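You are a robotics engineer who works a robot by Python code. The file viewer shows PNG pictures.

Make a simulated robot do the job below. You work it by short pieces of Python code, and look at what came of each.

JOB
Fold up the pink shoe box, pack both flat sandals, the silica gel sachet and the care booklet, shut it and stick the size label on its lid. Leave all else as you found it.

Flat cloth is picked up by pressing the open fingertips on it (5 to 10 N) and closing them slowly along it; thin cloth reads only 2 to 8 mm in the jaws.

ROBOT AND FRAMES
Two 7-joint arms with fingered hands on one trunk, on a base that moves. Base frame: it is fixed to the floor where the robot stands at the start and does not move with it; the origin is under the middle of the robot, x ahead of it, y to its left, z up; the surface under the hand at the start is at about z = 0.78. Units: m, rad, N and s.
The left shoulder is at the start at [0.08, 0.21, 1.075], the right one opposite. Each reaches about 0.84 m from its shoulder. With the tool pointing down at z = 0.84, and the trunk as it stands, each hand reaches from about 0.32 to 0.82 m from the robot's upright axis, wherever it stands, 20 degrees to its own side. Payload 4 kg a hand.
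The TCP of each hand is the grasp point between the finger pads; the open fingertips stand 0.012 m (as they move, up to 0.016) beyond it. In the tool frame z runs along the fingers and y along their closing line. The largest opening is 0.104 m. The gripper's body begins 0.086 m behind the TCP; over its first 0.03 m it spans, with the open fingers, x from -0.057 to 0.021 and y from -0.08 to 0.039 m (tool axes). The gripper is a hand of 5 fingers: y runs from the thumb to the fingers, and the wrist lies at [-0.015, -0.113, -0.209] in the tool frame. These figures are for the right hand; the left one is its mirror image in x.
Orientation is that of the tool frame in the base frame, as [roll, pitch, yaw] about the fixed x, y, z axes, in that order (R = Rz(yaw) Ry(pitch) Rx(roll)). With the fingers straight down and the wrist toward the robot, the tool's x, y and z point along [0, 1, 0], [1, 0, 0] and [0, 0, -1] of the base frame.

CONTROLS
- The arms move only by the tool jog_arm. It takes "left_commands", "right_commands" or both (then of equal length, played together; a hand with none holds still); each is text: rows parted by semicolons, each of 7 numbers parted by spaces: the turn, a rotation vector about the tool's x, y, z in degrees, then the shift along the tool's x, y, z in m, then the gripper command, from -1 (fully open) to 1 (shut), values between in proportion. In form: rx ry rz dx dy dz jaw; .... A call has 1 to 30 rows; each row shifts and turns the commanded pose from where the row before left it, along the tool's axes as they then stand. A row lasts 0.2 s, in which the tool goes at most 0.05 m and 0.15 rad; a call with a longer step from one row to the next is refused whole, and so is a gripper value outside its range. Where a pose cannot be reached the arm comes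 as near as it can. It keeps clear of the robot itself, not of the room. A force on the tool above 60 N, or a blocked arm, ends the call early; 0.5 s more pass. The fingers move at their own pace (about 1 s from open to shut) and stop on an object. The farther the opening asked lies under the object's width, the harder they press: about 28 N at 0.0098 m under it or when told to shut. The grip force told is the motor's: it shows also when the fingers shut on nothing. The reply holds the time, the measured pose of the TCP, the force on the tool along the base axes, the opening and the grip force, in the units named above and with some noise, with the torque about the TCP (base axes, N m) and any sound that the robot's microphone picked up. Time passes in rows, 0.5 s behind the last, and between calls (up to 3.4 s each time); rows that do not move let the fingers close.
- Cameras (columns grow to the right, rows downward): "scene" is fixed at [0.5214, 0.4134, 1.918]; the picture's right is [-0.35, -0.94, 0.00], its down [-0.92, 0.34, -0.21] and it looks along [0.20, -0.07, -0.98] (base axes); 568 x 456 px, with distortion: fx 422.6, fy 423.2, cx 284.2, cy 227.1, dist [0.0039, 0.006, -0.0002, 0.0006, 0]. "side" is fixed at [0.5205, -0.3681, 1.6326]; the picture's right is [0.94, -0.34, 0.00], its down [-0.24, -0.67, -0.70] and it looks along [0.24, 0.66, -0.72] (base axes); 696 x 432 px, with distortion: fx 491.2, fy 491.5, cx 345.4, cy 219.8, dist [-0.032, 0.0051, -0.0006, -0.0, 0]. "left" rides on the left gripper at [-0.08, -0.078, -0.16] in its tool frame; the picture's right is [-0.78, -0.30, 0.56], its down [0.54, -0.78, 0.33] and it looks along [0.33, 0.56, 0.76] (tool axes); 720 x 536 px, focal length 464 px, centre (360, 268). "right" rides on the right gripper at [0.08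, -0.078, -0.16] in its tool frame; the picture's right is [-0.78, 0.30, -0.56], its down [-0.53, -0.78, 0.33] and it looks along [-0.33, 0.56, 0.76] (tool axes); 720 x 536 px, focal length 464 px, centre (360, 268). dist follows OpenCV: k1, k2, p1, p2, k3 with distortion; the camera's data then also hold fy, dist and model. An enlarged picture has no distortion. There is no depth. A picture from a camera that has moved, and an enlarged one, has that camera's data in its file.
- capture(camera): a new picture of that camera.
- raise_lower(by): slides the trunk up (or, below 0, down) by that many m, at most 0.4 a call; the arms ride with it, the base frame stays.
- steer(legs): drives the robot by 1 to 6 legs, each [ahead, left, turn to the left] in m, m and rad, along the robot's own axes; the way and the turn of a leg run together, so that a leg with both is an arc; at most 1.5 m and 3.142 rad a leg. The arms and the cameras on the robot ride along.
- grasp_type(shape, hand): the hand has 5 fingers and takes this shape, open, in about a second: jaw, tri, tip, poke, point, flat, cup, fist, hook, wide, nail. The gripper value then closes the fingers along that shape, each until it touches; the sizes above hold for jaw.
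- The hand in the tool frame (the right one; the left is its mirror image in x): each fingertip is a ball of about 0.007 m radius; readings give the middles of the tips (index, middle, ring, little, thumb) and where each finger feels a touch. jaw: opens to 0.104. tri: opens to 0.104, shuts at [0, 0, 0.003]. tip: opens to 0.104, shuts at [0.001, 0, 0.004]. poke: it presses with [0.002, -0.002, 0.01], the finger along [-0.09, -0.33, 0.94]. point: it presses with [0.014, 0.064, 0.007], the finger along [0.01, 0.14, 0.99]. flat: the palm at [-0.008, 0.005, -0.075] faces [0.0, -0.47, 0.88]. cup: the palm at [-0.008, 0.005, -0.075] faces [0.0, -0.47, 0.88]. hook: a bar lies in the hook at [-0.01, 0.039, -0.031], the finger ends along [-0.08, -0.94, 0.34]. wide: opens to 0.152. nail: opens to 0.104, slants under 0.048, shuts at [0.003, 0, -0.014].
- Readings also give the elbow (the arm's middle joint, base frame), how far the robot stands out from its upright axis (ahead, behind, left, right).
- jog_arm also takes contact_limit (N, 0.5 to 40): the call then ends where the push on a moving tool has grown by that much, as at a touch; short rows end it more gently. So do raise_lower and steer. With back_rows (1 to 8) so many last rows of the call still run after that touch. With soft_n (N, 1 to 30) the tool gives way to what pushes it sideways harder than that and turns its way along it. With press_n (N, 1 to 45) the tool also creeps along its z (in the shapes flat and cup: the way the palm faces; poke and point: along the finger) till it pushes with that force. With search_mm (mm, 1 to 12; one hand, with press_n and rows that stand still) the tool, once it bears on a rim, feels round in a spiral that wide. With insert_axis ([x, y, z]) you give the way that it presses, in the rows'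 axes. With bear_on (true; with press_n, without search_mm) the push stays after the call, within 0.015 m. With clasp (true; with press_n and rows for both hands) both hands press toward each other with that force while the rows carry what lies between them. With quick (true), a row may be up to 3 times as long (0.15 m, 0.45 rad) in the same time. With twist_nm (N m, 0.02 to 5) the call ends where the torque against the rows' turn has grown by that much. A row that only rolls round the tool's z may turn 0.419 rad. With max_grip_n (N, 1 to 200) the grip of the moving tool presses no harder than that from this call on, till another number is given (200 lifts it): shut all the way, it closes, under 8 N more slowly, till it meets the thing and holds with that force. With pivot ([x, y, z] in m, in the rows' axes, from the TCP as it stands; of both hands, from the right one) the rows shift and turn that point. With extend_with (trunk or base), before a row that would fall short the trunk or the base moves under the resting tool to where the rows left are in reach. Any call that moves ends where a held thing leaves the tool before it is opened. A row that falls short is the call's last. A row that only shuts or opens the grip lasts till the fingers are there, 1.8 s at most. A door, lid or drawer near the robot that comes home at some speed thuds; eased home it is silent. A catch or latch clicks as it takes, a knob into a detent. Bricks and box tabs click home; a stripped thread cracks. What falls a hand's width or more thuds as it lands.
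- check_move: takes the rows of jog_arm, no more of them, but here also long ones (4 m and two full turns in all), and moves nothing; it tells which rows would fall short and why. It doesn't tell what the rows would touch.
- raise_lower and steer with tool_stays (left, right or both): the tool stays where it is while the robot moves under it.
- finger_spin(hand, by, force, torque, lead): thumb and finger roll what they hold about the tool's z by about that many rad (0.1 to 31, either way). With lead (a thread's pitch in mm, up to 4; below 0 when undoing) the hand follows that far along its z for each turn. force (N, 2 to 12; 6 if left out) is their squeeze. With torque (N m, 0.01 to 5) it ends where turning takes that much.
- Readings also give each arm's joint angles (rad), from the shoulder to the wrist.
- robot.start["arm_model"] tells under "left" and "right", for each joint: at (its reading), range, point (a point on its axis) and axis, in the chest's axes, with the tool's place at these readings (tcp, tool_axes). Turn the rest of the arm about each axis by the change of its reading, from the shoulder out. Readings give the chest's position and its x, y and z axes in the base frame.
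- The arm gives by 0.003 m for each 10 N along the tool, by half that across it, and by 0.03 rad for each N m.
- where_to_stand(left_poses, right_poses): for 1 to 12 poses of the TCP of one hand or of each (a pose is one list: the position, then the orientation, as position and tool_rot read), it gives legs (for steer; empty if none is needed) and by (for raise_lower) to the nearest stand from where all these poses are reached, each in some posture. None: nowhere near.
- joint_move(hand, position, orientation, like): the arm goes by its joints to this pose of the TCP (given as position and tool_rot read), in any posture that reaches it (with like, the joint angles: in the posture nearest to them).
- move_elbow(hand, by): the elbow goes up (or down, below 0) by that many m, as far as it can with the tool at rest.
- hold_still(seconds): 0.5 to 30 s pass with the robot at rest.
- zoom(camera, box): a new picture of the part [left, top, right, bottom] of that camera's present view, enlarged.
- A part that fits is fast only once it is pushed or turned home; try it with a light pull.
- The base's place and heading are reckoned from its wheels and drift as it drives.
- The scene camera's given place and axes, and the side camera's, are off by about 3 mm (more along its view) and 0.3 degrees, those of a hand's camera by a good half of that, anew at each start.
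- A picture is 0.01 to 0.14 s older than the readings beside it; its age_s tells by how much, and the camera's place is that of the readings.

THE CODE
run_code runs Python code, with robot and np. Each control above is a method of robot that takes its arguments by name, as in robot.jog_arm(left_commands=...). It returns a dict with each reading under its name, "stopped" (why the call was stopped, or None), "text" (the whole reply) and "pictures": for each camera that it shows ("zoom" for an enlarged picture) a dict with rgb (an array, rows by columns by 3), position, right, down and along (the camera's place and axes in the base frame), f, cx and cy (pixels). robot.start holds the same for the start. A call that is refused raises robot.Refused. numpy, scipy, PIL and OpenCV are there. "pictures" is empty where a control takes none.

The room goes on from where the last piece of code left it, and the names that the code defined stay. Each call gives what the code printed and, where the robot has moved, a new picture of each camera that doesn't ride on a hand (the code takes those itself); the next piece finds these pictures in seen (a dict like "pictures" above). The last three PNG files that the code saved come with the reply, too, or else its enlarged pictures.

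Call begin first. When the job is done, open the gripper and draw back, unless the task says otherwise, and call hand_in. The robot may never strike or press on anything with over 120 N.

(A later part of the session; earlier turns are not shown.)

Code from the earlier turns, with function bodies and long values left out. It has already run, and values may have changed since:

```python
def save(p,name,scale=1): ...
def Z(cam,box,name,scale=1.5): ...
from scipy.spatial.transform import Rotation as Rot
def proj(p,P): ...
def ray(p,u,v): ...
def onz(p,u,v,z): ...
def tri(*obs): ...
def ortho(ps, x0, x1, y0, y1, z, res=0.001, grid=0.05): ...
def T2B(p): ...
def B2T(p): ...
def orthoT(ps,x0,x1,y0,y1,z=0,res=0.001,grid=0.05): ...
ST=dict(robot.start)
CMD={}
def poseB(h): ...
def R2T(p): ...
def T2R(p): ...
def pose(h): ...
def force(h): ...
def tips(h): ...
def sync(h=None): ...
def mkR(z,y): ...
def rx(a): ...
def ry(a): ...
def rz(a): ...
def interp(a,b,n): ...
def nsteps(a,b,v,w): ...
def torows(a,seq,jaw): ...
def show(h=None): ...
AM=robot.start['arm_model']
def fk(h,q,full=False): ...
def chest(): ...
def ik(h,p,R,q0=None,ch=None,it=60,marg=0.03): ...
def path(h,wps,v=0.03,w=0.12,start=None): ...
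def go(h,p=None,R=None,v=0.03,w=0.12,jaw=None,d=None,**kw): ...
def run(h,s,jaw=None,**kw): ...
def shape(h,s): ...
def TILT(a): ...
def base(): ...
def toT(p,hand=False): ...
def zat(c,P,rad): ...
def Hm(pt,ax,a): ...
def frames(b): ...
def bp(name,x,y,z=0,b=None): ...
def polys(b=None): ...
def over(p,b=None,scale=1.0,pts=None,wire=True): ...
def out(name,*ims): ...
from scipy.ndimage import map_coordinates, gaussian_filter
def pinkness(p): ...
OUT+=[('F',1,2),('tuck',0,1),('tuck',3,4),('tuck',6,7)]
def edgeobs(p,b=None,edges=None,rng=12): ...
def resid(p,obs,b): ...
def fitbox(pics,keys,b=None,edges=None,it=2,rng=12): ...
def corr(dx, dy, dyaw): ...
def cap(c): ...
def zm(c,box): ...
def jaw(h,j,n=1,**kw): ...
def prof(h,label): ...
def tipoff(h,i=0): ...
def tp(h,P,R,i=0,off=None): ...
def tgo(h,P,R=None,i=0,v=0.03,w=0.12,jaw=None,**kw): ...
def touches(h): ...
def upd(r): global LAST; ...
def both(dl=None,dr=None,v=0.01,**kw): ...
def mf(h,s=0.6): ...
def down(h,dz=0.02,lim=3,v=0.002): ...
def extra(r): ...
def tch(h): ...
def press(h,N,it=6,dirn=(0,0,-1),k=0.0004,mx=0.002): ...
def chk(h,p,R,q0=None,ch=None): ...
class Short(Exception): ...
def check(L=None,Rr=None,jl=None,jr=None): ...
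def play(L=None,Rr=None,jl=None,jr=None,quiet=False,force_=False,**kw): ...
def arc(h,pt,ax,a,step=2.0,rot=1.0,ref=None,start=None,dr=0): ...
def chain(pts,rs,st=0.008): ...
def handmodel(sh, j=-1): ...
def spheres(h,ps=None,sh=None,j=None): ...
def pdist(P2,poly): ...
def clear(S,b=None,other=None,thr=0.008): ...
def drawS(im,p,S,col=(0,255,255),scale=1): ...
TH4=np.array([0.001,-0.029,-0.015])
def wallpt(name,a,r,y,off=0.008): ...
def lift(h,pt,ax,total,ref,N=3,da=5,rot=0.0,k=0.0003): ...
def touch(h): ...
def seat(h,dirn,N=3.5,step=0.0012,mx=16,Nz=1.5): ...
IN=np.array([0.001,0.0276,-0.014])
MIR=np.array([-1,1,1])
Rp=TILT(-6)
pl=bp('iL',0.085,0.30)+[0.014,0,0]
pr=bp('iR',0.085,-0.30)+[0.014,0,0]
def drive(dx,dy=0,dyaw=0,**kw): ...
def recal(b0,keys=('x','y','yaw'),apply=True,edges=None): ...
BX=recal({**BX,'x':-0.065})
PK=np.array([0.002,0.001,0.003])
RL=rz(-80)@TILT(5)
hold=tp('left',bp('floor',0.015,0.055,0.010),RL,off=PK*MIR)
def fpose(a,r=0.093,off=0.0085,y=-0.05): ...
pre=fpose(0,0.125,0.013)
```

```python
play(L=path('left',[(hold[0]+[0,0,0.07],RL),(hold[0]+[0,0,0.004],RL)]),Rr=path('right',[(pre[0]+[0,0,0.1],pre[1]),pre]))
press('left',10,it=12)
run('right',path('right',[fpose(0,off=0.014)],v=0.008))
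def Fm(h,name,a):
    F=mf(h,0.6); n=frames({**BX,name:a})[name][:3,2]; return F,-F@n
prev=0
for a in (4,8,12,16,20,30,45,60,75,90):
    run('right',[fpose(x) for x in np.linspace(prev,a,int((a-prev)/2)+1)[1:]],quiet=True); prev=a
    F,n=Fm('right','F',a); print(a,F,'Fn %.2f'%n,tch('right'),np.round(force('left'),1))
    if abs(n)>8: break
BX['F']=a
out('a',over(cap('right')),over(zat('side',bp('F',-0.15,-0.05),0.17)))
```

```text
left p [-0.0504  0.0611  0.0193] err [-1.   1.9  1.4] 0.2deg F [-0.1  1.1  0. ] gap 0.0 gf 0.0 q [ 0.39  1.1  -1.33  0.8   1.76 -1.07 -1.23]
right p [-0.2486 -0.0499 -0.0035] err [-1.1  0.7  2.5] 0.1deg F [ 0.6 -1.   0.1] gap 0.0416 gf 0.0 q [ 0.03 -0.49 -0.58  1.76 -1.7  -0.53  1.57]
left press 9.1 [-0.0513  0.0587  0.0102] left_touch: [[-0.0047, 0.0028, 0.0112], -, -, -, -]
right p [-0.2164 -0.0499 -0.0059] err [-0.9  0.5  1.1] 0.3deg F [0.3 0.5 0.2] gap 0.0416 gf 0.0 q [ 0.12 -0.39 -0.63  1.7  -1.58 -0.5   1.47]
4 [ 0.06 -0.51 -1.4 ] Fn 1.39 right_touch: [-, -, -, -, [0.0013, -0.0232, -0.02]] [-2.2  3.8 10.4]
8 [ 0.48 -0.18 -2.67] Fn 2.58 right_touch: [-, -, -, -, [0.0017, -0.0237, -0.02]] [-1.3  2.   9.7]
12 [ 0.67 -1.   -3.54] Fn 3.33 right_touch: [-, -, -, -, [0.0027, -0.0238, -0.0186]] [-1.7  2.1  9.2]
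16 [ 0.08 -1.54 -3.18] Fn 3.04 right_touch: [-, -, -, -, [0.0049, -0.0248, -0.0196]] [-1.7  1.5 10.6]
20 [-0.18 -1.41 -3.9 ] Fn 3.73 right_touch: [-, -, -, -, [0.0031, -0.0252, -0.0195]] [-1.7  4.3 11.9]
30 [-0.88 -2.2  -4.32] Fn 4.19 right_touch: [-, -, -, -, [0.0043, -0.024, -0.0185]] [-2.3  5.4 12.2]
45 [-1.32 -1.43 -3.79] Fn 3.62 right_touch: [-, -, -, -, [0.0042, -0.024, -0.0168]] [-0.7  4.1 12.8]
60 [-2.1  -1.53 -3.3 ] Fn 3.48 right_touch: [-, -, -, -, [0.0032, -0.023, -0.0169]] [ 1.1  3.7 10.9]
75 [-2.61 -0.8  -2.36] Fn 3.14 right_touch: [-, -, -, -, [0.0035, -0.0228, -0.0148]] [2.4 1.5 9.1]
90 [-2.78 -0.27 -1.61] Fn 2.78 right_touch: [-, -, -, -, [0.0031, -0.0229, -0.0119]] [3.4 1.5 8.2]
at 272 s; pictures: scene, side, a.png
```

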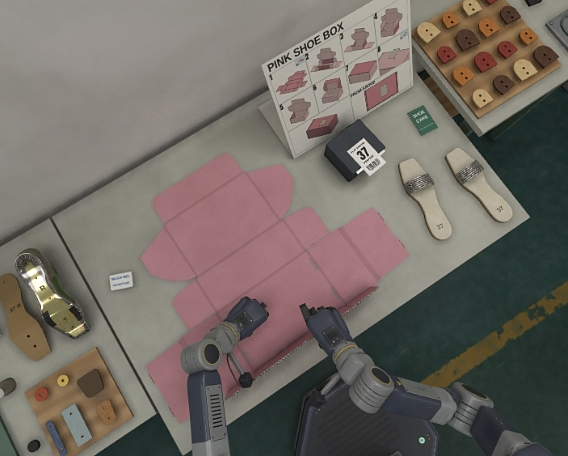

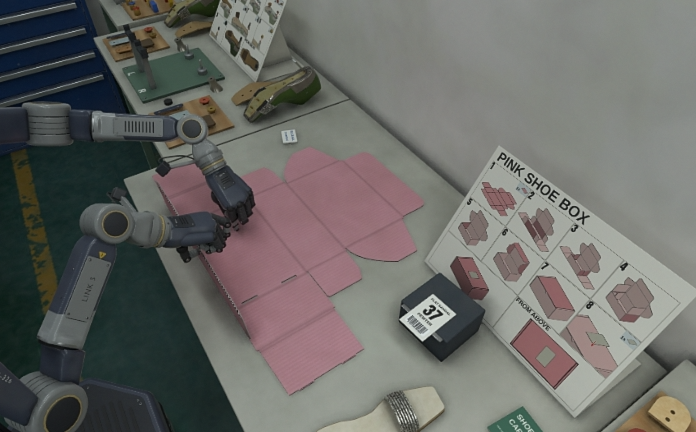

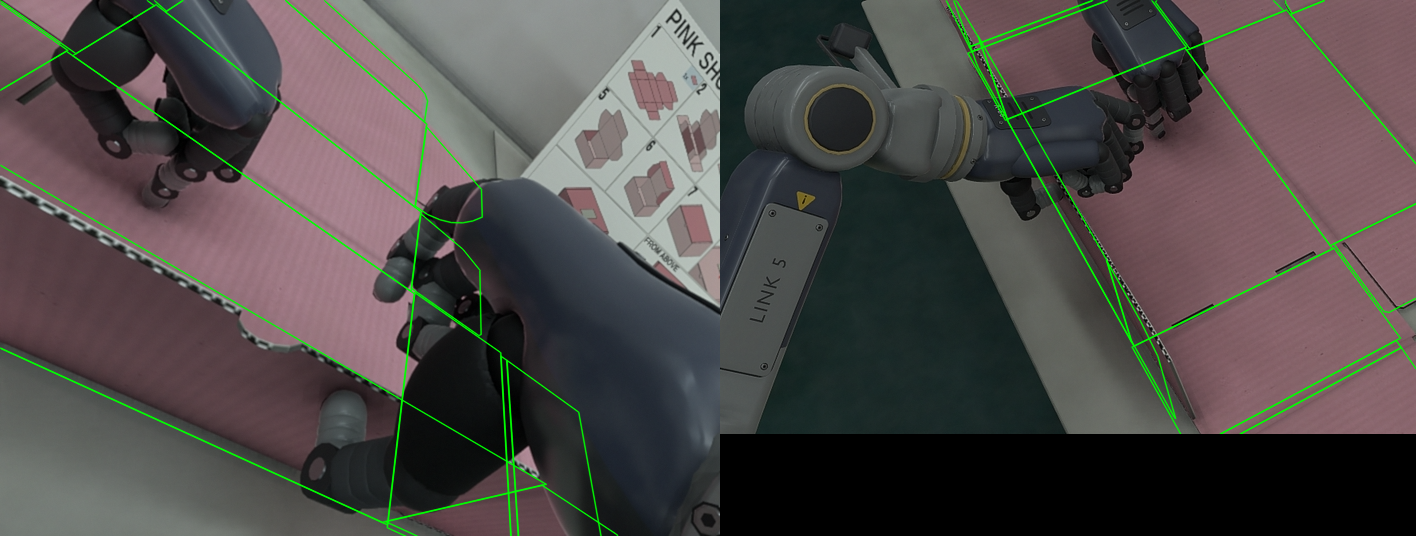

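```python
FLAT=[e for e in OUT if e[0] not in('F','eFL','eFR')]
def fitflat(edges=FLAT,keys=('x','y','yaw'),pics=None):
    b=fitbox(pics or [zm('scene',[90,130,440,440]),zm('side',[140,130,460,400])],list(keys),b={**BX,'z':0.002},it=4,edges=edges); return {**b,'z':0.001}
BX=fitflat()
for i in range(8):
    go('right',d=[-0.005,0,0],quiet=True); F=mf('right'); P=tips('right')[4]; L=np.linalg.inv(frames(BX)['floor'])@np.r_[P,1]
    r=np.hypot(L[0]+0.0895,L[2]); print(F,'ang %.1f r %.3f'%(np.degrees(np.arctan2(L[2],-(L[0]+0.0895))+np.arcsin(0.008/r)),r),tch('right'))
BX['F']=70
out('a',over(cap('right')),over(zat('side',bp('F',-0.15,-0.1),0.12)))
```

```text
fit {'x': -0.0608, 'y': -0.0023, 'yaw': 2.1956} n 376 mad 0.59
[-2.41  0.5  -0.82] ang 82.4 r 0.098 right_touch: [-, -, -, -, [0.0032, -0.0219, -0.0148]]
[-1.48  0.17 -0.81] ang 79.3 r 0.099 right_touch: [-, -, -, -, [0.004, -0.0228, -0.0149]]
[-0.99 -0.02 -1.03] ang 76.6 r 0.101 right_touch: [-, -, -, -, [0.0039, -0.0223, -0.0154]]
[-1.49 -0.36 -1.35] ang 75.0 r 0.102 right_touch: [-, -, -, -, [0.0044, -0.0218, -0.0157]]
[-0.62 -0.09 -0.78] ang 71.2 r 0.104 right_touch: [-, -, -, -, [0.0042, -0.021, -0.016]]
[-0.55 -0.26 -0.44] ang 68.9 r 0.104 right_touch: [-, -, -, -, [0.004, -0.0224, -0.0163]]
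[-0.39 -0.01 -0.63] ang 66.8 r 0.107 right_touch: [-, -, -, -, [0.0032, -0.0224, -0.0164]]
[-0.49  0.33 -0.54] ang 64.0 r 0.110 right_touch: [-, -, -, -, [0.0027, -0.0226, -0.0166]]
at 282 s; pictures: scene, side, a.png
```

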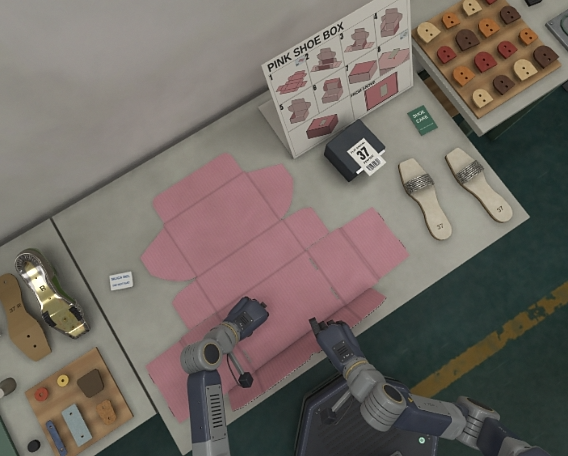

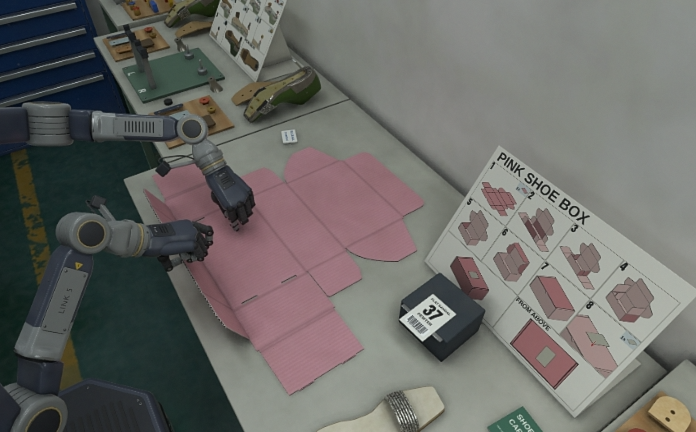

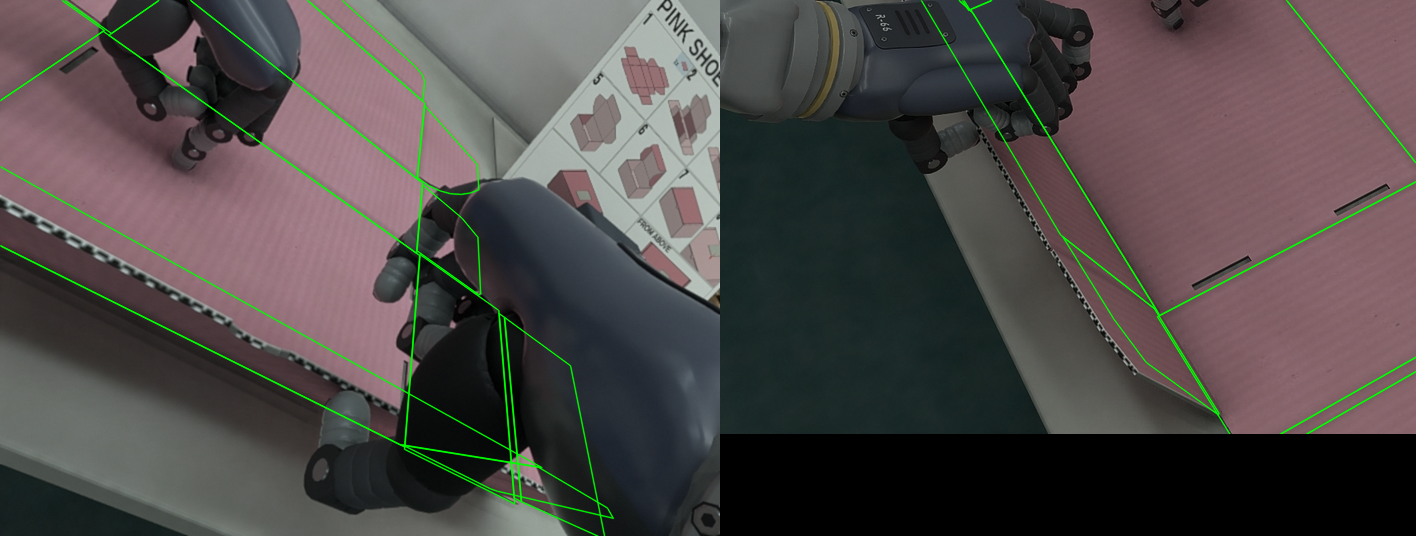

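```python
press('left',15,it=6)
def wang(h,name,P=None):
    P=tips(h)[4] if P is None else P; L=np.linalg.inv(frames(BX)['floor'])@np.r_[P,1]
    r=np.hypot(L[0]+0.0895,L[2]); return np.degrees(np.arctan2(L[2],-(L[0]+0.0895))+np.arcsin(0.008/r))
run('right',path('right',[fpose(66,0.097,y=-0.04)],v=0.004),quiet=True); prev=66
for a in (80,90,100,110,118,125):
    run('right',[fpose(x,0.093,y=-0.04) for x in np.linspace(prev,a,int((a-prev)/2)+1)[1:]],quiet=True); prev=a
    F,n=Fm('right','F',a); print(a,'%.1f'%wang('right','F'),F,'Fn %.2f'%n,tch('right'),np.round(force('left'),1))
    if abs(n)>7: break
BX['F']=a
for i in range(4):
    F=mf('right',2.0); print('hold',F)
out('a',over(cap('right')),over(zat('side',bp('F',-0.15,-0.05),0.17)))
```

```text
left press 13.0 [-0.0499  0.0566  0.0087] left_touch: [[-0.0043, 0.0065, 0.0106], -, -, -, -]
80 79.3 [-1.99  1.01 -0.93] Fn 2.08 right_touch: [-, -, -, -, [0.0021, -0.0228, -0.0143]] [ 2.7  1.5 12.1]
90 89.2 [-1.98 -0.89  0.28] Fn 2.01 right_touch: [-, -, -, -, [0.0014, -0.0229, -0.0082]] [ 3.6  1.6 14.2]
100 99.5 [-2.73  0.25  0.49] Fn 2.76 right_touch: [-, -, -, -, [-0.0007, -0.0229, -0.0072]] [ 3.4  1.4 13.6]
110 109.0 [-2.16 -1.14  0.79] Fn 2.34 right_touch: [-, -, -, -, [0.0003, -0.0231, -0.0075]] [ 3.3  2.1 13.4]
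118 116.1 [-2.46  0.67  0.63] Fn 2.44 right_touch: [-, -, -, -, [-0.0017, -0.0228, -0.0068]] [ 2.4  1.5 12.3]
125 122.6 [-2.31 -0.55  0.92] Fn 2.44 right_touch: [-, -, -, -, [-0.0003, -0.0231, -0.0069]] [ 2.3  3.2 13.6]
hold [-2.34  0.32  0.99]
hold [-1.92  0.04  0.97]
hold [-1.37 -0.73  1.39]
hold [-1.82  0.06  0.8 ]
at 305 s; pictures: scene, side, a.png
```

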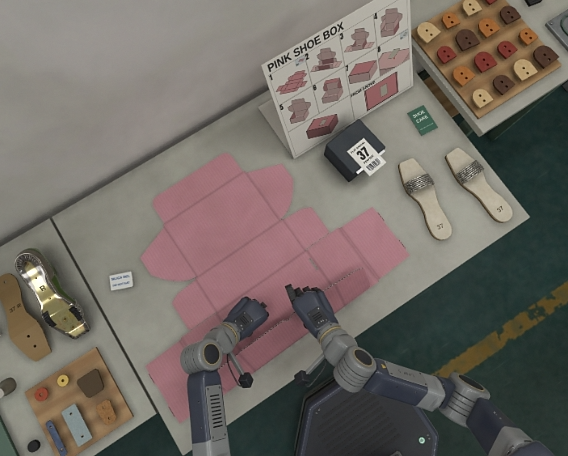

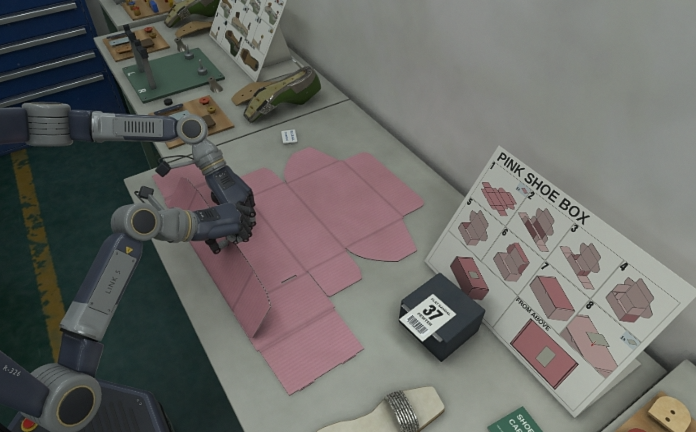

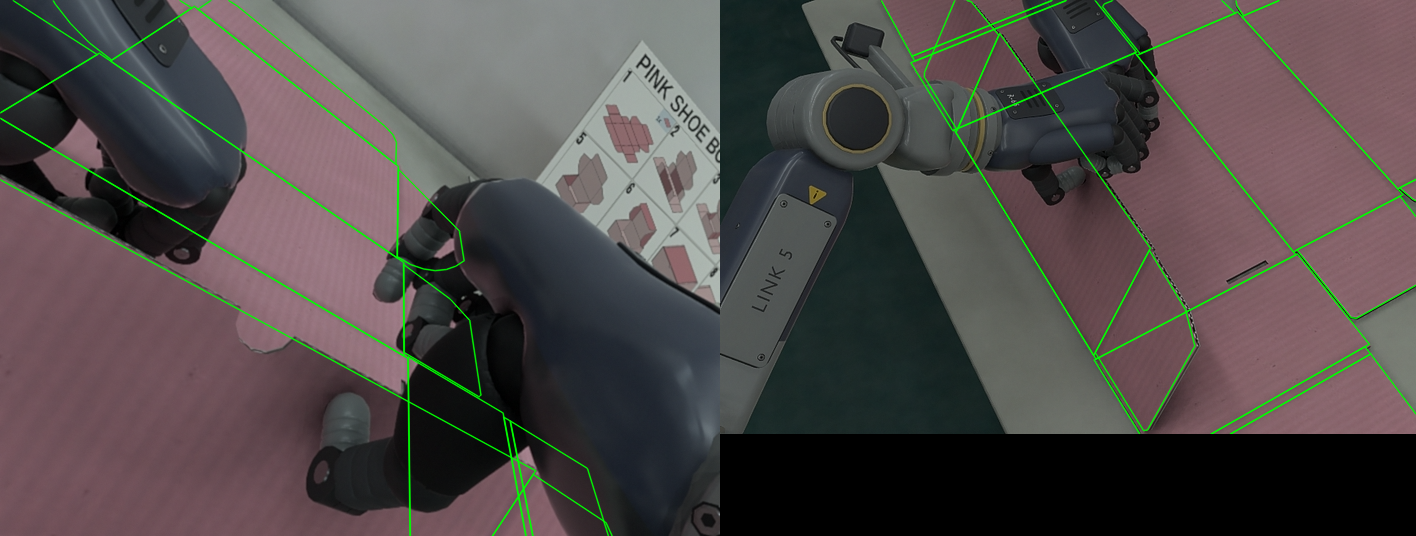

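```python
prev=125
for a in (115,105,100,95,90,85,78):
    run('right',[fpose(x,0.093,y=-0.04) for x in np.linspace(prev,a,int(abs(a-prev)/2)+1)[1:]],quiet=True); prev=a
    F,n=Fm('right','F',a); print(a,'%.1f'%wang('right','F'),F,'Fn %.2f'%n,tch('right'))
FREE={'F':[(1,2)],'tuck':[(0,1),(3,4),(6,7)]}
for n in 'LR':
    FREE['eF'+n]=[(0,1),(2,3),(3,4),(4,5)];FREE['eB'+n]=[(0,1),(2,3),(3,4),(4,5)];FREE['f'+n]=[(2,3),(3,4),(4,5),(5,6),(6,7),(7,8)];FREE['s'+n]=[(0,1),(2,3)];FREE['i'+n]=[(0,1),(1,2),(2,3)]
def gradim(p,s=1.0):
    if 'g' not in p:
        im=np.log(p['rgb'].astype(np.float32)+15); im=np.dstack([im[...,0],2*(im[...,0]-im[...,1])])
        gx=gaussian_filter(im,(s,s,0),order=(0,1,0)); gy=gaussian_filter(im,(s,s,0),order=(1,0,0))
        J=[gaussian_filter((a*b).sum(-1),0.8) for a,b in((gx,gx),(gx,gy),(gy,gy))]; p['g']=J
    return p['g']
def escore(pics,b,panels):
    P=polys(b); tot=0
    for p in pics:
        J=gradim(p); h,w=J[0].shape; U=[];N=[]
        for k in panels:
            for i,j in FREE[k]:
                A,B_=P[k][i],P[k][j]; n=max(2,int(np.linalg.norm(A-B_)/0.003)); X=A+(B_-A)*np.linspace(0.05,0.95,n)[:,None]
                if ((X-p['position'])@p['along']).min()<0.03: continue
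                u=proj(p,X); d=u[-1]-u[0]; d/=np.linalg.norm(d)+1e-9; U.append(u); N.append(np.tile([-d[1],d[0]],(n,1)))
        if not U: continue
        U=np.vstack(U);N=np.vstack(N); v=[map_coordinates(j,[U[:,1],U[:,0]],order=1,cval=0) for j in J]
        e=v[0]*N[:,0]**2+2*v[1]*N[:,0]*N[:,1]+v[2]*N[:,1]**2; t=v[0]+v[2]-e
        tot+=np.minimum(np.sqrt(np.maximum(e-0.5*t,0)),0.06).mean()
    return tot
def scan(pics,key,lo,hi,panels,b=None,st=0.5,setit=True):
    b=b or BX; A=np.arange(lo,hi+1e-6,st); S=np.array([escore(pics,{**b,key:a},panels) for a in A]); 
    pk=[i for i in range(len(A)) if S[i]==S[max(0,i-4):i+5].max()]; pk.sort(key=lambda i:-S[i])
    print(key,[(round(float(A[i]),4),round(float(S[i]),3)) for i in pk[:3]])
    if setit: b[key]=float(A[pk[0]])
    return A[pk[0]]
def views(c=None,rad=0.27):
    c=bp('floor',0,0,0.05) if c is None else c; return [zat('scene',c,rad),zat('side',c,rad*0.85)]
V=views(bp('floor',-0.09,0,0.05),0.2); scan(V,'F',60,125,['F','eFL','eFR'])
mf(None,10); V=views(bp('floor',-0.09,0,0.05),0.2); scan(V,'F',60,125,['F','eFL','eFR']); print(tch('right'))
out('a',over(V[0]),over(V[1]))
```

```text
115 113.4 [-0.73 -0.3   0.85] Fn 1.03 right_touch: [-, -, -, -, [0.0013, -0.0243, -0.0078]]
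105 103.3 [-0.54  0.2  -0.27] Fn 0.44 right_touch: [-, -, -, -, [0.0, -0.0226, -0.0071]]
100 98.4 [-0.01  0.03  0.18] Fn 0.04 right_touch: [-, -, -, -, [-0.002, -0.023, -0.0065]]
95 93.8 [-0.19  0.15 -0.01] Fn 0.18 None
90 88.9 [-0.08 -0.43 -0.08] Fn 0.10 None
85 83.8 [-0.19 -0.05  0.15] Fn 0.18 None
78 76.9 [ 0.01 -0.16 -0.06] Fn 0.01 None
F [(99.5, 0.097), (92.5, 0.068), (82.0, 0.056)]
F [(98.5, 0.097), (92.5, 0.068), (82.0, 0.056)]
None
at 327 s; pictures: scene, side, a.png
```

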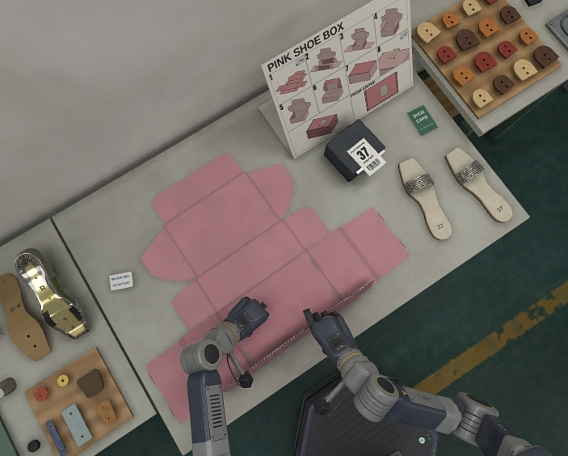

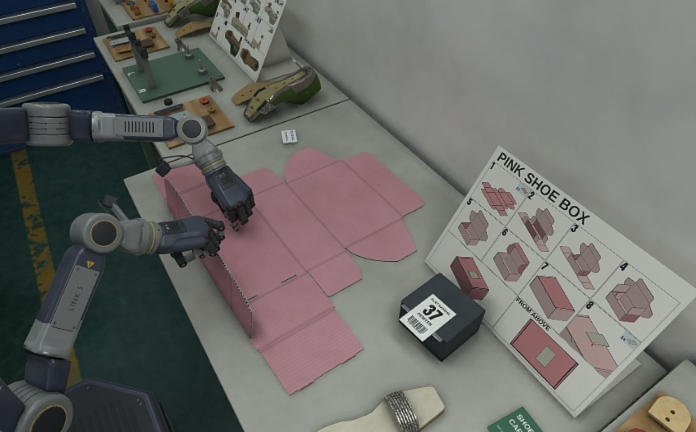

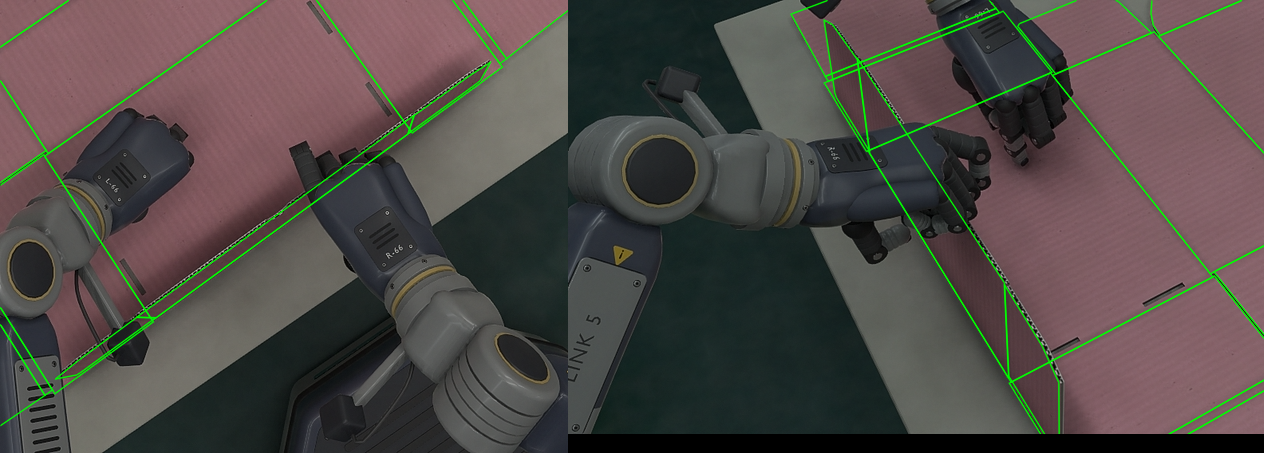

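```python
def jawtip(j,i=1):
    M=handmodel('jaw',j); return M[['index','middle','ring','little','thumb'][i]][-1][:3]
def lidpose(b,xl=0.29,yl=-0.155,yaw=75,pitch=0,j=-0.3,gap=0.0,roll=0):
    M=frames(b)['lid']; Rl=rz(yaw)@ry(-pitch)@rx(roll)@mkR([1,0,0],[0,0,-1])
    R=M[:3,:3]@Rl; P=(M@np.array([xl,yl,-0.0082-gap,1]))[:3]
    return (P-R@jawtip(j),R)
b0={**BX,'x':-0.19,'y':0,'yaw':0}
x0,y0,_=base(); c0,Rc=chest(); print(c0,x0)
def chestat(x,y,z): return (np.array([x,y,z]),np.eye(3))
for j in(-0.6,0,0.5):
  for pitch in(0,10,20):
    b={**b0,'B':18}; ps=lidpose(b,pitch=pitch,j=j); S=spheres('right',ps,'jaw',j)
    print(j,pitch,clear(S,b,thr=0.006),'minz %.3f'%min((X[:,2]-X[:,3]).min() for X in S.values()))
q=np.array([0.3,1,0,0.8,0.5,-1.6,1.0])
for a in(15,40,65,90,120):
    b={**b0,'B':a}; ps=lidpose(b,pitch=10,j=0); q=chk('right',*ps,q0=q,ch=chestat(-0.58,0,0.35))
```

```text
[-0.6456  0.0004  0.3968] -0.6450324824062016
-0.6 0 {'index/fR': -11, 'middle/fR': -11, 'ring/fR': -10, 'little/fR': -9} minz 0.032
-0.6 10 {'palm/fR': 1, 'index/fR': -3, 'middle/fR': -1, 'ring/fR': -4, 'little/fR': -5} minz 0.026
-0.6 20 {'palm/fR': 5, 'index/fR': 0, 'middle/fR': 0, 'ring/fR': 2, 'little/fR': 6} minz 0.020
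0 0 {'palm/fR': -2, 'index/fR': -2, 'middle/fR': -1, 'ring/fR': -4, 'little/fR': -5} minz 0.025
0 10 {'palm/fR': 2, 'index/fR': 0, 'middle/fR': 0, 'ring/fR': 1, 'little/fR': 3} minz 0.019
0 20 {'index/fR': 0, 'middle/fR': 0, 'ring/fR': 2} minz 0.007
0.5 0 {'palm/fR': -1, 'index/fR': 0, 'middle/fR': 0, 'ring/fR': 1, 'little/fR': 0} minz 0.018
0.5 10 {'index/fR': 0, 'middle/fR': 0, 'ring/fR': 1, 'little/fR': 3} minz 0.009
0.5 20 {'palm/table': -4, 'index/fR': 0, 'index/table': 5, 'middle/fR': 0, 'middle/table': -2, 'ring/fR': 2, 'ring/table': -2, 'little/table': -4, 'thumb/fR': 3} minz -0.004
right ik [ 0.27  0.97  0.21  0.44  1.01 -1.49  1.14] err 0.000 0.0
right ik [ 0.36  0.7   0.    0.99  1.35 -1.47  1.03] err 0.000 0.0
right ik [ 0.51  0.48 -0.12  1.34  1.61 -1.43  0.75] err 0.000 0.0
right ik [ 0.64  0.26 -0.16  1.52  1.84 -1.52  0.32] err 0.000 0.0
right ik [ 0.75  0.07 -0.16  1.5   2.03 -1.82 -0.27] err 0.000 0.0
at 327 s; pictures: none, as the robot has not moved
```

```python
go('right',d=[-0.005,0,0.06],quiet=True); go('left',d=[0,0,0.14],quiet=True)
play(L=path('left',[([-0.12,0.2,0.2],TILT(0))]),Rr=path('right',[([-0.12,-0.2,0.2],TILT(0))]),quiet=True)
shape('left','jaw'); shape('right','jaw')
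def stand(x,y,hd,z): return (np.array([x,y,z]),rz(hd))
def survey(name,h,poses,ch,q0):
    q=np.array(q0,float); o=[]
    for ps in poses:
        q,e,a=ik(h,*ps,q0=q,ch=ch); rg=np.array(AM[h]['range']); m=np.minimum(q-rg[:,0],rg[:,1]-q); o.append('%s j%d:%.2f'%('ok' if e<0.002 and a<1 else 'NO',m.argmin()+1,m.min()))
    print(' ',name,o)
pin=[(np.array([-0.19-0.075,0.04,0.088]),TILT(-5)),(np.array([-0.19-0.10,0.04,0.07]),TILT(8))]
hl=[tp('left',[-0.13,-0.04,0.01],rz(-60)@TILT(5),off=PK*MIR),tp('left',[-0.13,0.245,0.01],rz(-80)@TILT(5),off=PK*MIR)]
rp=[lidpose({**b0,'B':a},yl=-0.165,pitch=10,j=0) for a in(15,40,65,90,120)]
for st in((-0.645,0,0,0.39),(-0.62,0,10,0.39),(-0.635,0,15,0.39),(-0.62,0.0,15,0.39),(-0.6,0,0,0.39)):
    print(st); ch=stand(*st)
    survey('pin','left',pin,ch,ST['left_joint angles']); survey('hold','left',hl,ch,[0.39,1.1,-1.33,0.8,1.76,-1.07,-1.23]); survey('lid','right',rp,ch,[0.3,1,0,0.8,0.5,-1.6,1.0])
```

```text
(-0.645, 0, 0, 0.39)
  pin ['ok j6:0.46', 'ok j6:0.25']
  hold ['ok j3:1.15', 'ok j6:0.64']
  lid ['NO j4:0.03', 'ok j4:0.33', 'ok j6:0.52', 'ok j6:0.46', 'ok j6:0.21']
(-0.62, 0, 10, 0.39)
  pin ['ok j6:0.47', 'ok j6:0.27']
  hold ['ok j3:1.17', 'ok j6:0.65']
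  lid ['NO j4:0.03', 'ok j6:0.48', 'ok j6:0.49', 'ok j6:0.40', 'ok j6:0.08']
(-0.635, 0, 15, 0.39)
  pin ['ok j6:0.52', 'ok j6:0.35']
  hold ['ok j4:1.08', 'ok j6:0.64']
  lid ['NO j4:0.03', 'ok j6:0.46', 'ok j6:0.47', 'ok j6:0.37', 'ok j6:0.06']
(-0.62, 0.0, 15, 0.39)
  pin ['ok j6:0.50', 'ok j6:0.32']
  hold ['ok j4:1.16', 'ok j6:0.64']
  lid ['ok j4:0.12', 'ok j6:0.46', 'ok j6:0.47', 'ok j6:0.35', 'ok j6:0.03']
(-0.6, 0, 0, 0.39)
  pin ['ok j4:0.37', 'ok j6:0.11']
  hold ['ok j4:1.03', 'ok j6:0.66']
  lid ['NO j4:0.03', 'ok j6:0.52', 'ok j6:0.53', 'ok j6:0.44', 'ok j6:0.15']
at 334 s; pictures: scene, side
```

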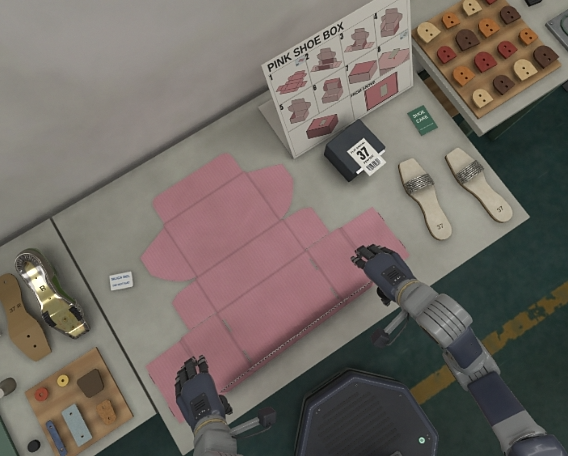

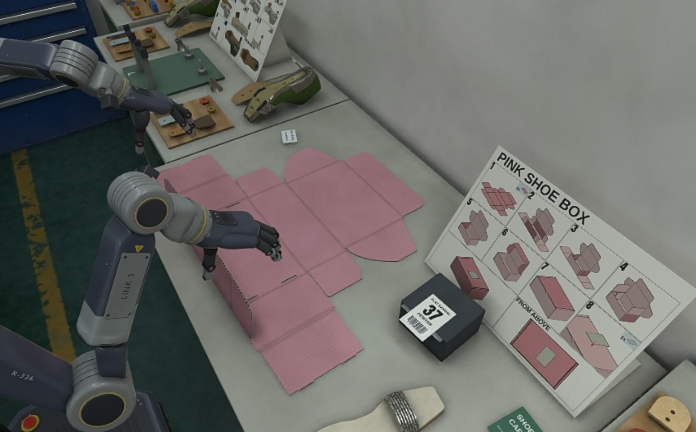

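```python
x,y,hd=base(); drive(0,0,np.radians(10)-hd); x,y,hd=base(); drive(-0.60-x,-y)
play(L=path('left',[([-0.10,0.2,0.2],TILT(0))]),Rr=path('right',[([-0.10,-0.2,0.2],TILT(0))]),quiet=True); mf(None)
BX=recal(BX,edges=FLAT)
V=views(bp('floor',-0.09,0,0.05),0.2); scan(V,'F',80,110,['F','eFL','eFR'])
M=frames(BX)['F']; Rf=M[:3,:3]@mkR([1,0,0],[0,0,1]); print(Rf)
pinch=(bp('F',-0.178,0.04),Rf); print(pinch[0],clear(spheres('left',pinch,'jaw',0.3)))
```

```text
base [-0.6474 -0.0019  0.1915] None
base [-0.5986  0.0029  0.1865] None
fit {'x': -0.0607, 'y': -0.0016, 'yaw': 2.174} n 178 mad 0.43
fit {'x': -0.0604, 'y': 0.0004, 'yaw': 2.2216} n 112 mad 0.25
corr [0.0002 0.0021 0.    ] 0.04757490615257298
F [(98.5, 0.08), (92.5, 0.068), (82.0, 0.052)]
[[-0.0379  0.9883 -0.1477]
 [ 0.9993  0.0375 -0.0056]
 [ 0.     -0.1478 -0.989 ]]
[-0.1386  0.0354  0.0885] {}
at 339 s; pictures: scene, side, a.png
```

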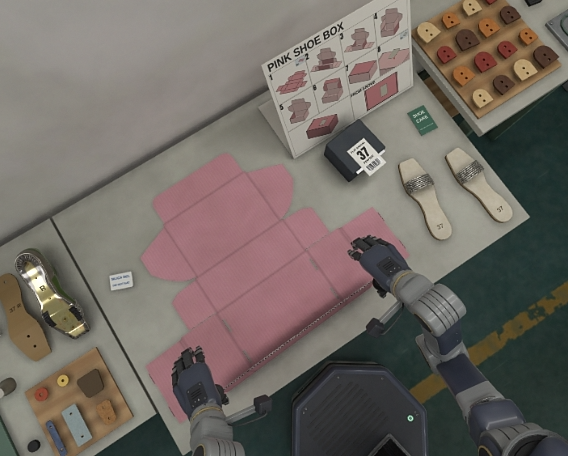

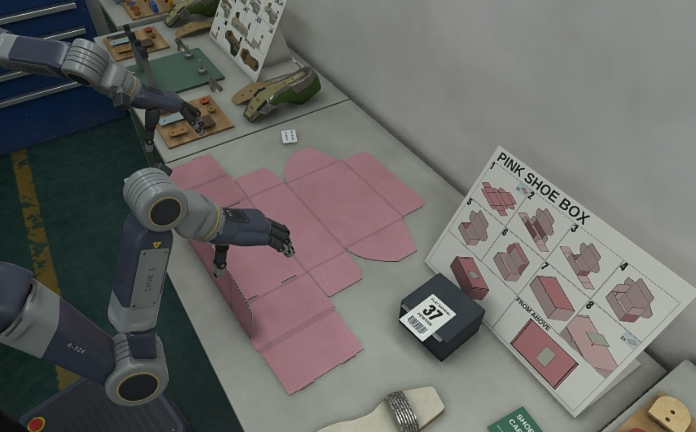

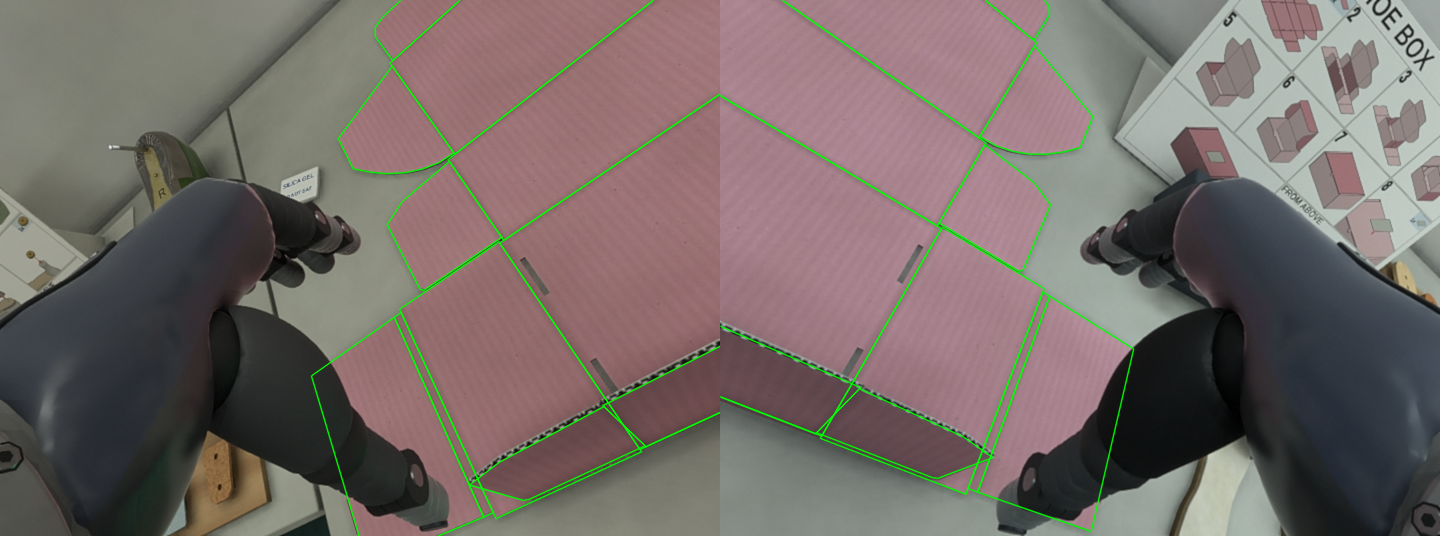

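```python
BX['F']=99.3
Rf=rz(BX['yaw'])@TILT(-4); pinch=(bp('F',-0.178,0.035),Rf)
go('left',pinch[0]+[0,0,0.06],Rf,jaw=0.0,quiet=True); go('left',pinch[0],Rf,v=0.015)
jaw('left',1.0,max_grip_n=10); print(mf('left'),ST['left_finger_gap'],ST['left_grasp_force'],tch('left'))
def boxM(b): return frames(b)['floor']
def carry(h,b1,v=0.008,**kw):
    # move the hand rigidly with the box from BX to b1
    global BX
    M0=boxM(BX); H=np.eye(4); H[:3,:3]=CMD[h][1]; H[:3,3]=CMD[h][0]; rel=np.linalg.inv(M0)@H
    E=boxM(b1)@rel; n=nsteps(CMD[h],(E[:3,3],E[:3,:3]),v,0.02); s=[]
    for i in range(1,n+1):
        b={k:BX[k]+(b1[k]-BX[k])*i/n for k in BX}; E=boxM(b)@rel; s.append((E[:3,3],E[:3,:3]))
    r=run(h,s,**kw); BX=dict(b1); return r
carry('left',{**BX,'x':-0.13,'y':0.0,'yaw':0.0}); print(mf('left'))
BX=fitflat()
```

```text
left p [-0.138   0.031   0.0877] err [-0.8  0.5 -0.6] 0.2deg F [ 1.  -0.7  0.7] gap 0.0512 gf 0.0 q [ 0.15  1.38 -1.72  1.65  0.79 -1.36  1.48]
[-0.63  0.02  0.46] 0.0002 10.0 left_touch: [[-0.0065, -0.0021, 0.004], [0.0109, -0.0023, 0.0013], [0.0272, -0.0022, 0.0003], [0.0422, -0.0006, -0.0116], [0.0006, -0.0051, 0.0023]]
left p [-0.2057  0.0337  0.087 ] err [-0.5 -1.3 -1.3] 0.3deg F [1.  1.  3.2] gap 0.0002 gf 10.1 q [ 0.19  1.36 -1.77  1.89  0.72 -1.47  1.61]
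[0.71 1.55 3.74]
fit {'x': -0.1062, 'y': 0.0004, 'yaw': 1.0567} n 346 mad 0.80
at 349 s; pictures: scene, side, 664_zoom.png, 665_zoom.png
```

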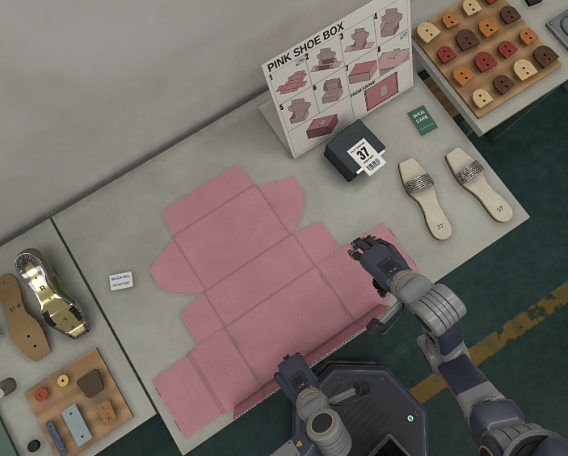

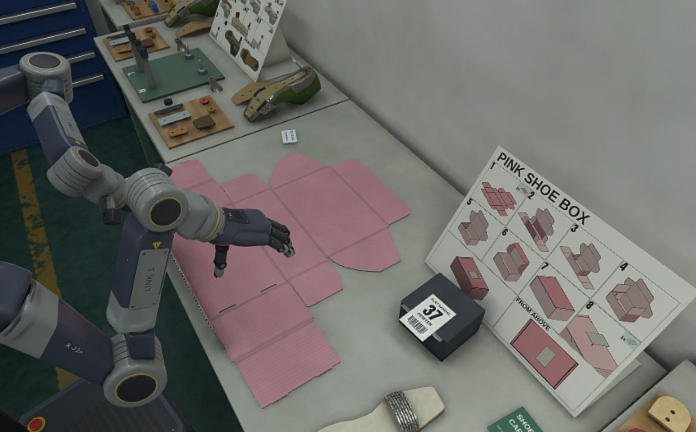

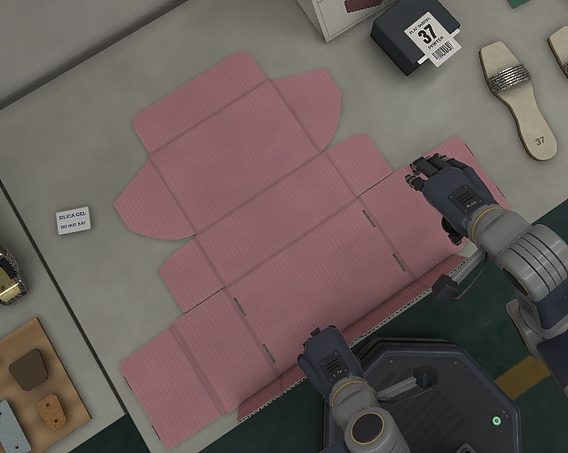

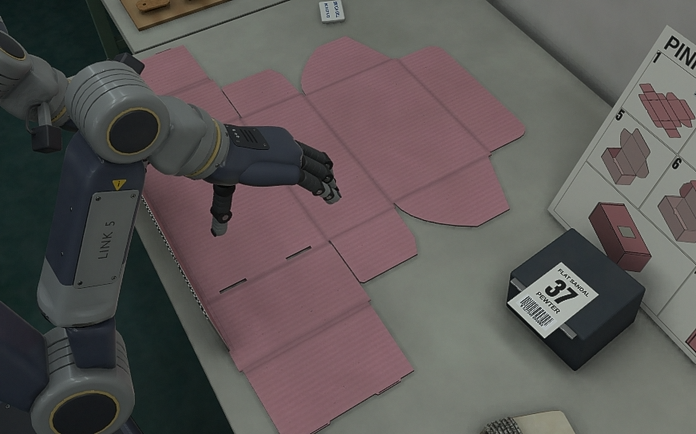

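```python
def fitflat(edges=FLAT,keys=('x','y','yaw'),pics=None,rng=12):
    pics=pics or [zm('scene',[90,150,440,450]),zm('side',[140,150,460,430])]
    b=fitbox(pics,list(keys),b={**BX,'z':0.002},it=5,edges=edges,rng=rng); b={**b,'z':0.001}; out('a',*[over(p,b) for p in pics]); return b
go('left',d=[0,0,0.003],quiet=True); print(mf('left'))
go('left',d=[-0.06,0,0],v=0.005,quiet=True); print(mf('left'))
BX['x']=-0.18; BX=fitflat()
```

```text
[ 0.2   0.08 -0.93]
[ 0.35 -0.42 -0.41]
fit {'x': -0.1723, 'y': 0.0044, 'yaw': 2.3948} n 281 mad 0.46
at 354 s; pictures: scene, side, a.png
```

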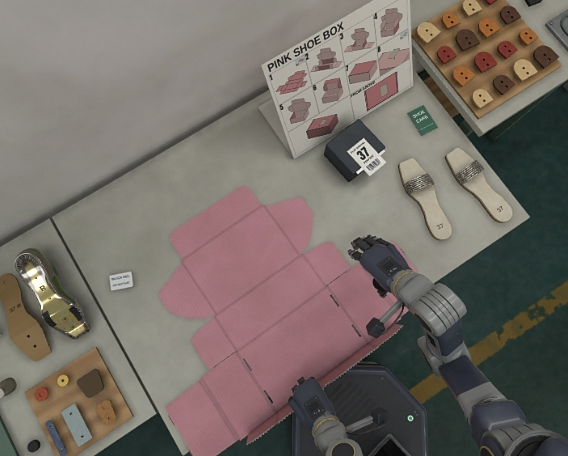

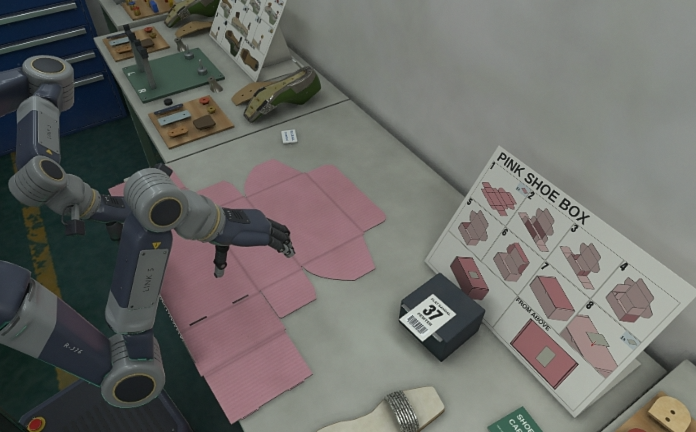

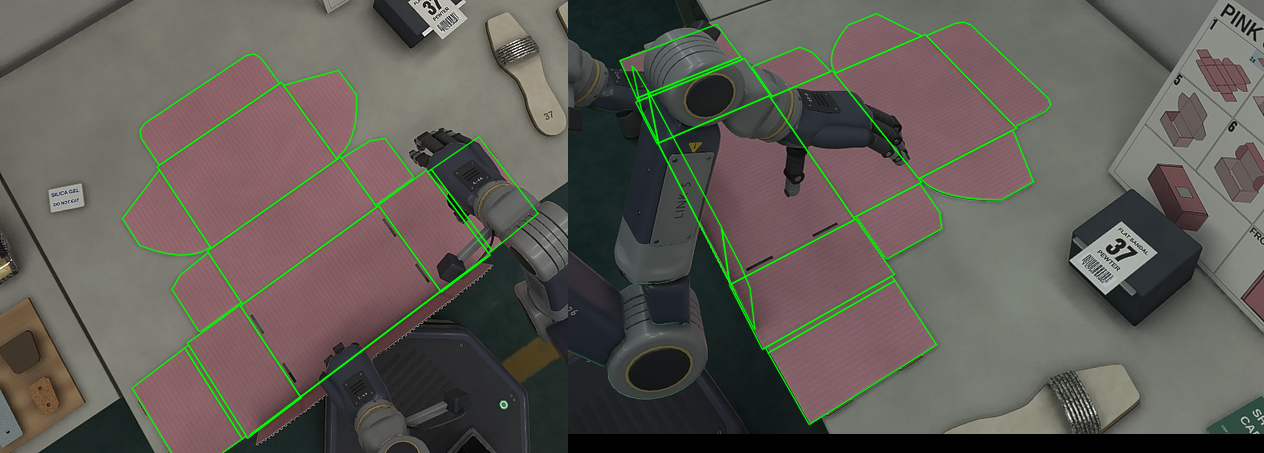

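```python
go('left',d=[-0.022,0,0],v=0.004,quiet=True); print(mf('left')); BX['x']-=0.022; BX['F']=88
bt={**BX,'B':18}
tgt=lidpose(bt,xl=0.285,yl=-0.165,yaw=68,pitch=10,j=0,gap=0.012)
dirin=tgt[1][:,2].copy(); pre=(tgt[0]-dirin*0.11+[0,0,0.03],tgt[1]); print(tgt[0],pre[0],clear(spheres('right',pre,'jaw',0)))
Rh=mkR([0.75,0.6,-0.25],[0.6,-0.75,0])
wp=[([-0.05,-0.25,0.24],Rh),([0.03,-0.27,0.2],tgt[1]),pre]
s=path('right',wp,w=0.14); print(len(s)); print([clear(spheres('right',p,'jaw',0),BX,spheres('left')) for p in s[::4]])
run('right',s,0.0)
BX=fitflat()
```

```text
[ 0.08 -0.06 -0.57]
[ 0.0909 -0.1619  0.0745] [ 0.0625 -0.2636  0.0738] {'palm/table': 6, 'middle/table': 4, 'ring/table': 5, 'little/table': 5}
28
[{}, {}, {}, {}, {}, {}, {}]
right p [ 0.0597 -0.2658  0.0729] err [-2.8 -2.2 -0.9] 0.1deg F [ 0.8 -0.7  1.4] gap 0.052 gf 0.2 q [ 0.73  0.93  0.17  0.3   1.07 -1.58  0.89]
fit {'x': -0.1989, 'y': 0.0035, 'yaw': 3.1934} n 301 mad 0.46
at 363 s; pictures: scene, side, a.png
```

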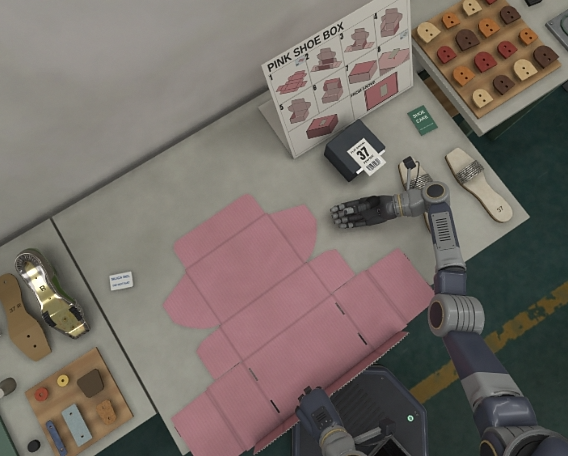

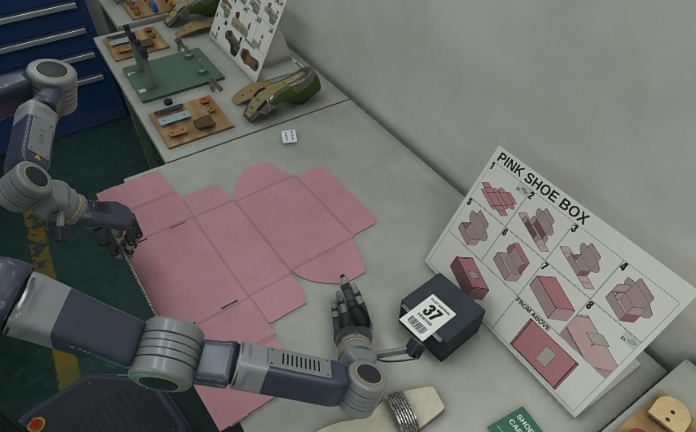

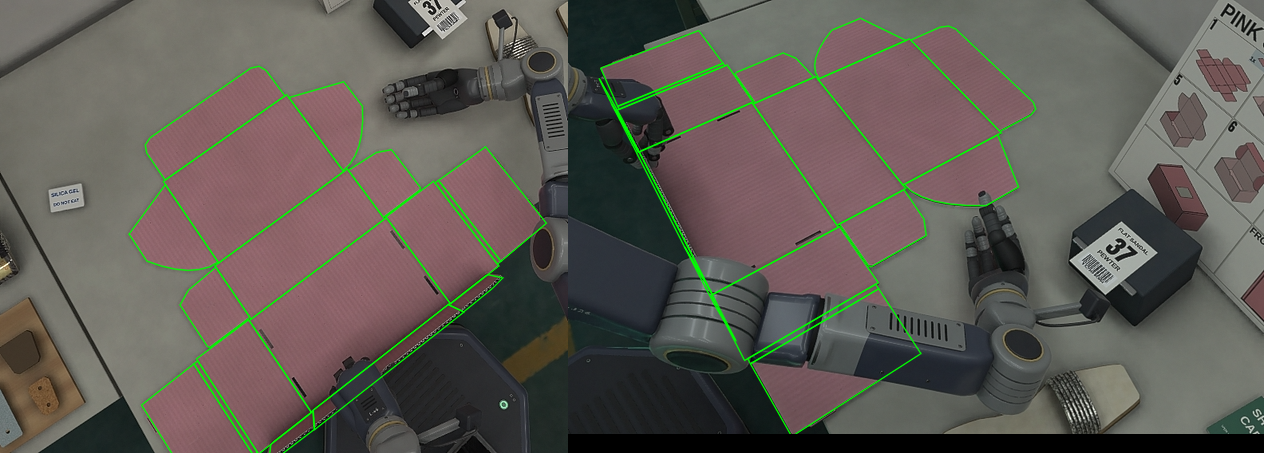

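```python
EDGE=np.array([-0.226,0,0.0])
def tilted(b,th):
    M=Hm(EDGE,[0,-1,0],th)@boxM(b); y,p_,r=Rot.from_matrix(M[:3,:3]).as_euler('ZYX',degrees=True)
    return {**b,'x':M[0,3],'y':M[1,3],'z':M[2,3],'yaw':y,'pitch':p_,'roll':r}
go('left',d=[0,0,-0.002],quiet=True)
for k in range(3):
    run('left',arc('left',EDGE,[0,-1,0],6,step=1),quiet=True); print(mf('left'),np.round(force('right'),1))
B0=dict(BX); pics=[zm('scene',[90,150,440,450]),zm('side',[140,130,460,410]),cap('right')]
LIDP=['fL','fR','tuck','eBL','eBR']
best=max(((escore(pics[:2],{**tilted({**B0,'x':B0['x']+dx},th),'B':-sg},LIDP+['iR','iL']),th,sg,dx) for th in np.arange(8,22,0.5) for sg in np.arange(0,8,1.) for dx in(-0.008,-0.004,0,0.004,0.008)))
print(best); bt={**tilted({**B0,'x':B0['x']+best[3]},best[1]),'B':-best[2]}
out('a',over(pics[1],bt),over(pics[2],bt))
```

```text
[-0.16  0.87  3.12] [-0.4  0.5  0. ]
[-0.61  0.07  2.68] [0.6 0.4 0. ]
[-0.72  0.71  2.57] [-0.3  0.2  0.2]
(np.float64(0.10961839862532233), np.float64(17.0), np.float64(5.0), 0)
at 370 s; pictures: scene, side, a.png
```

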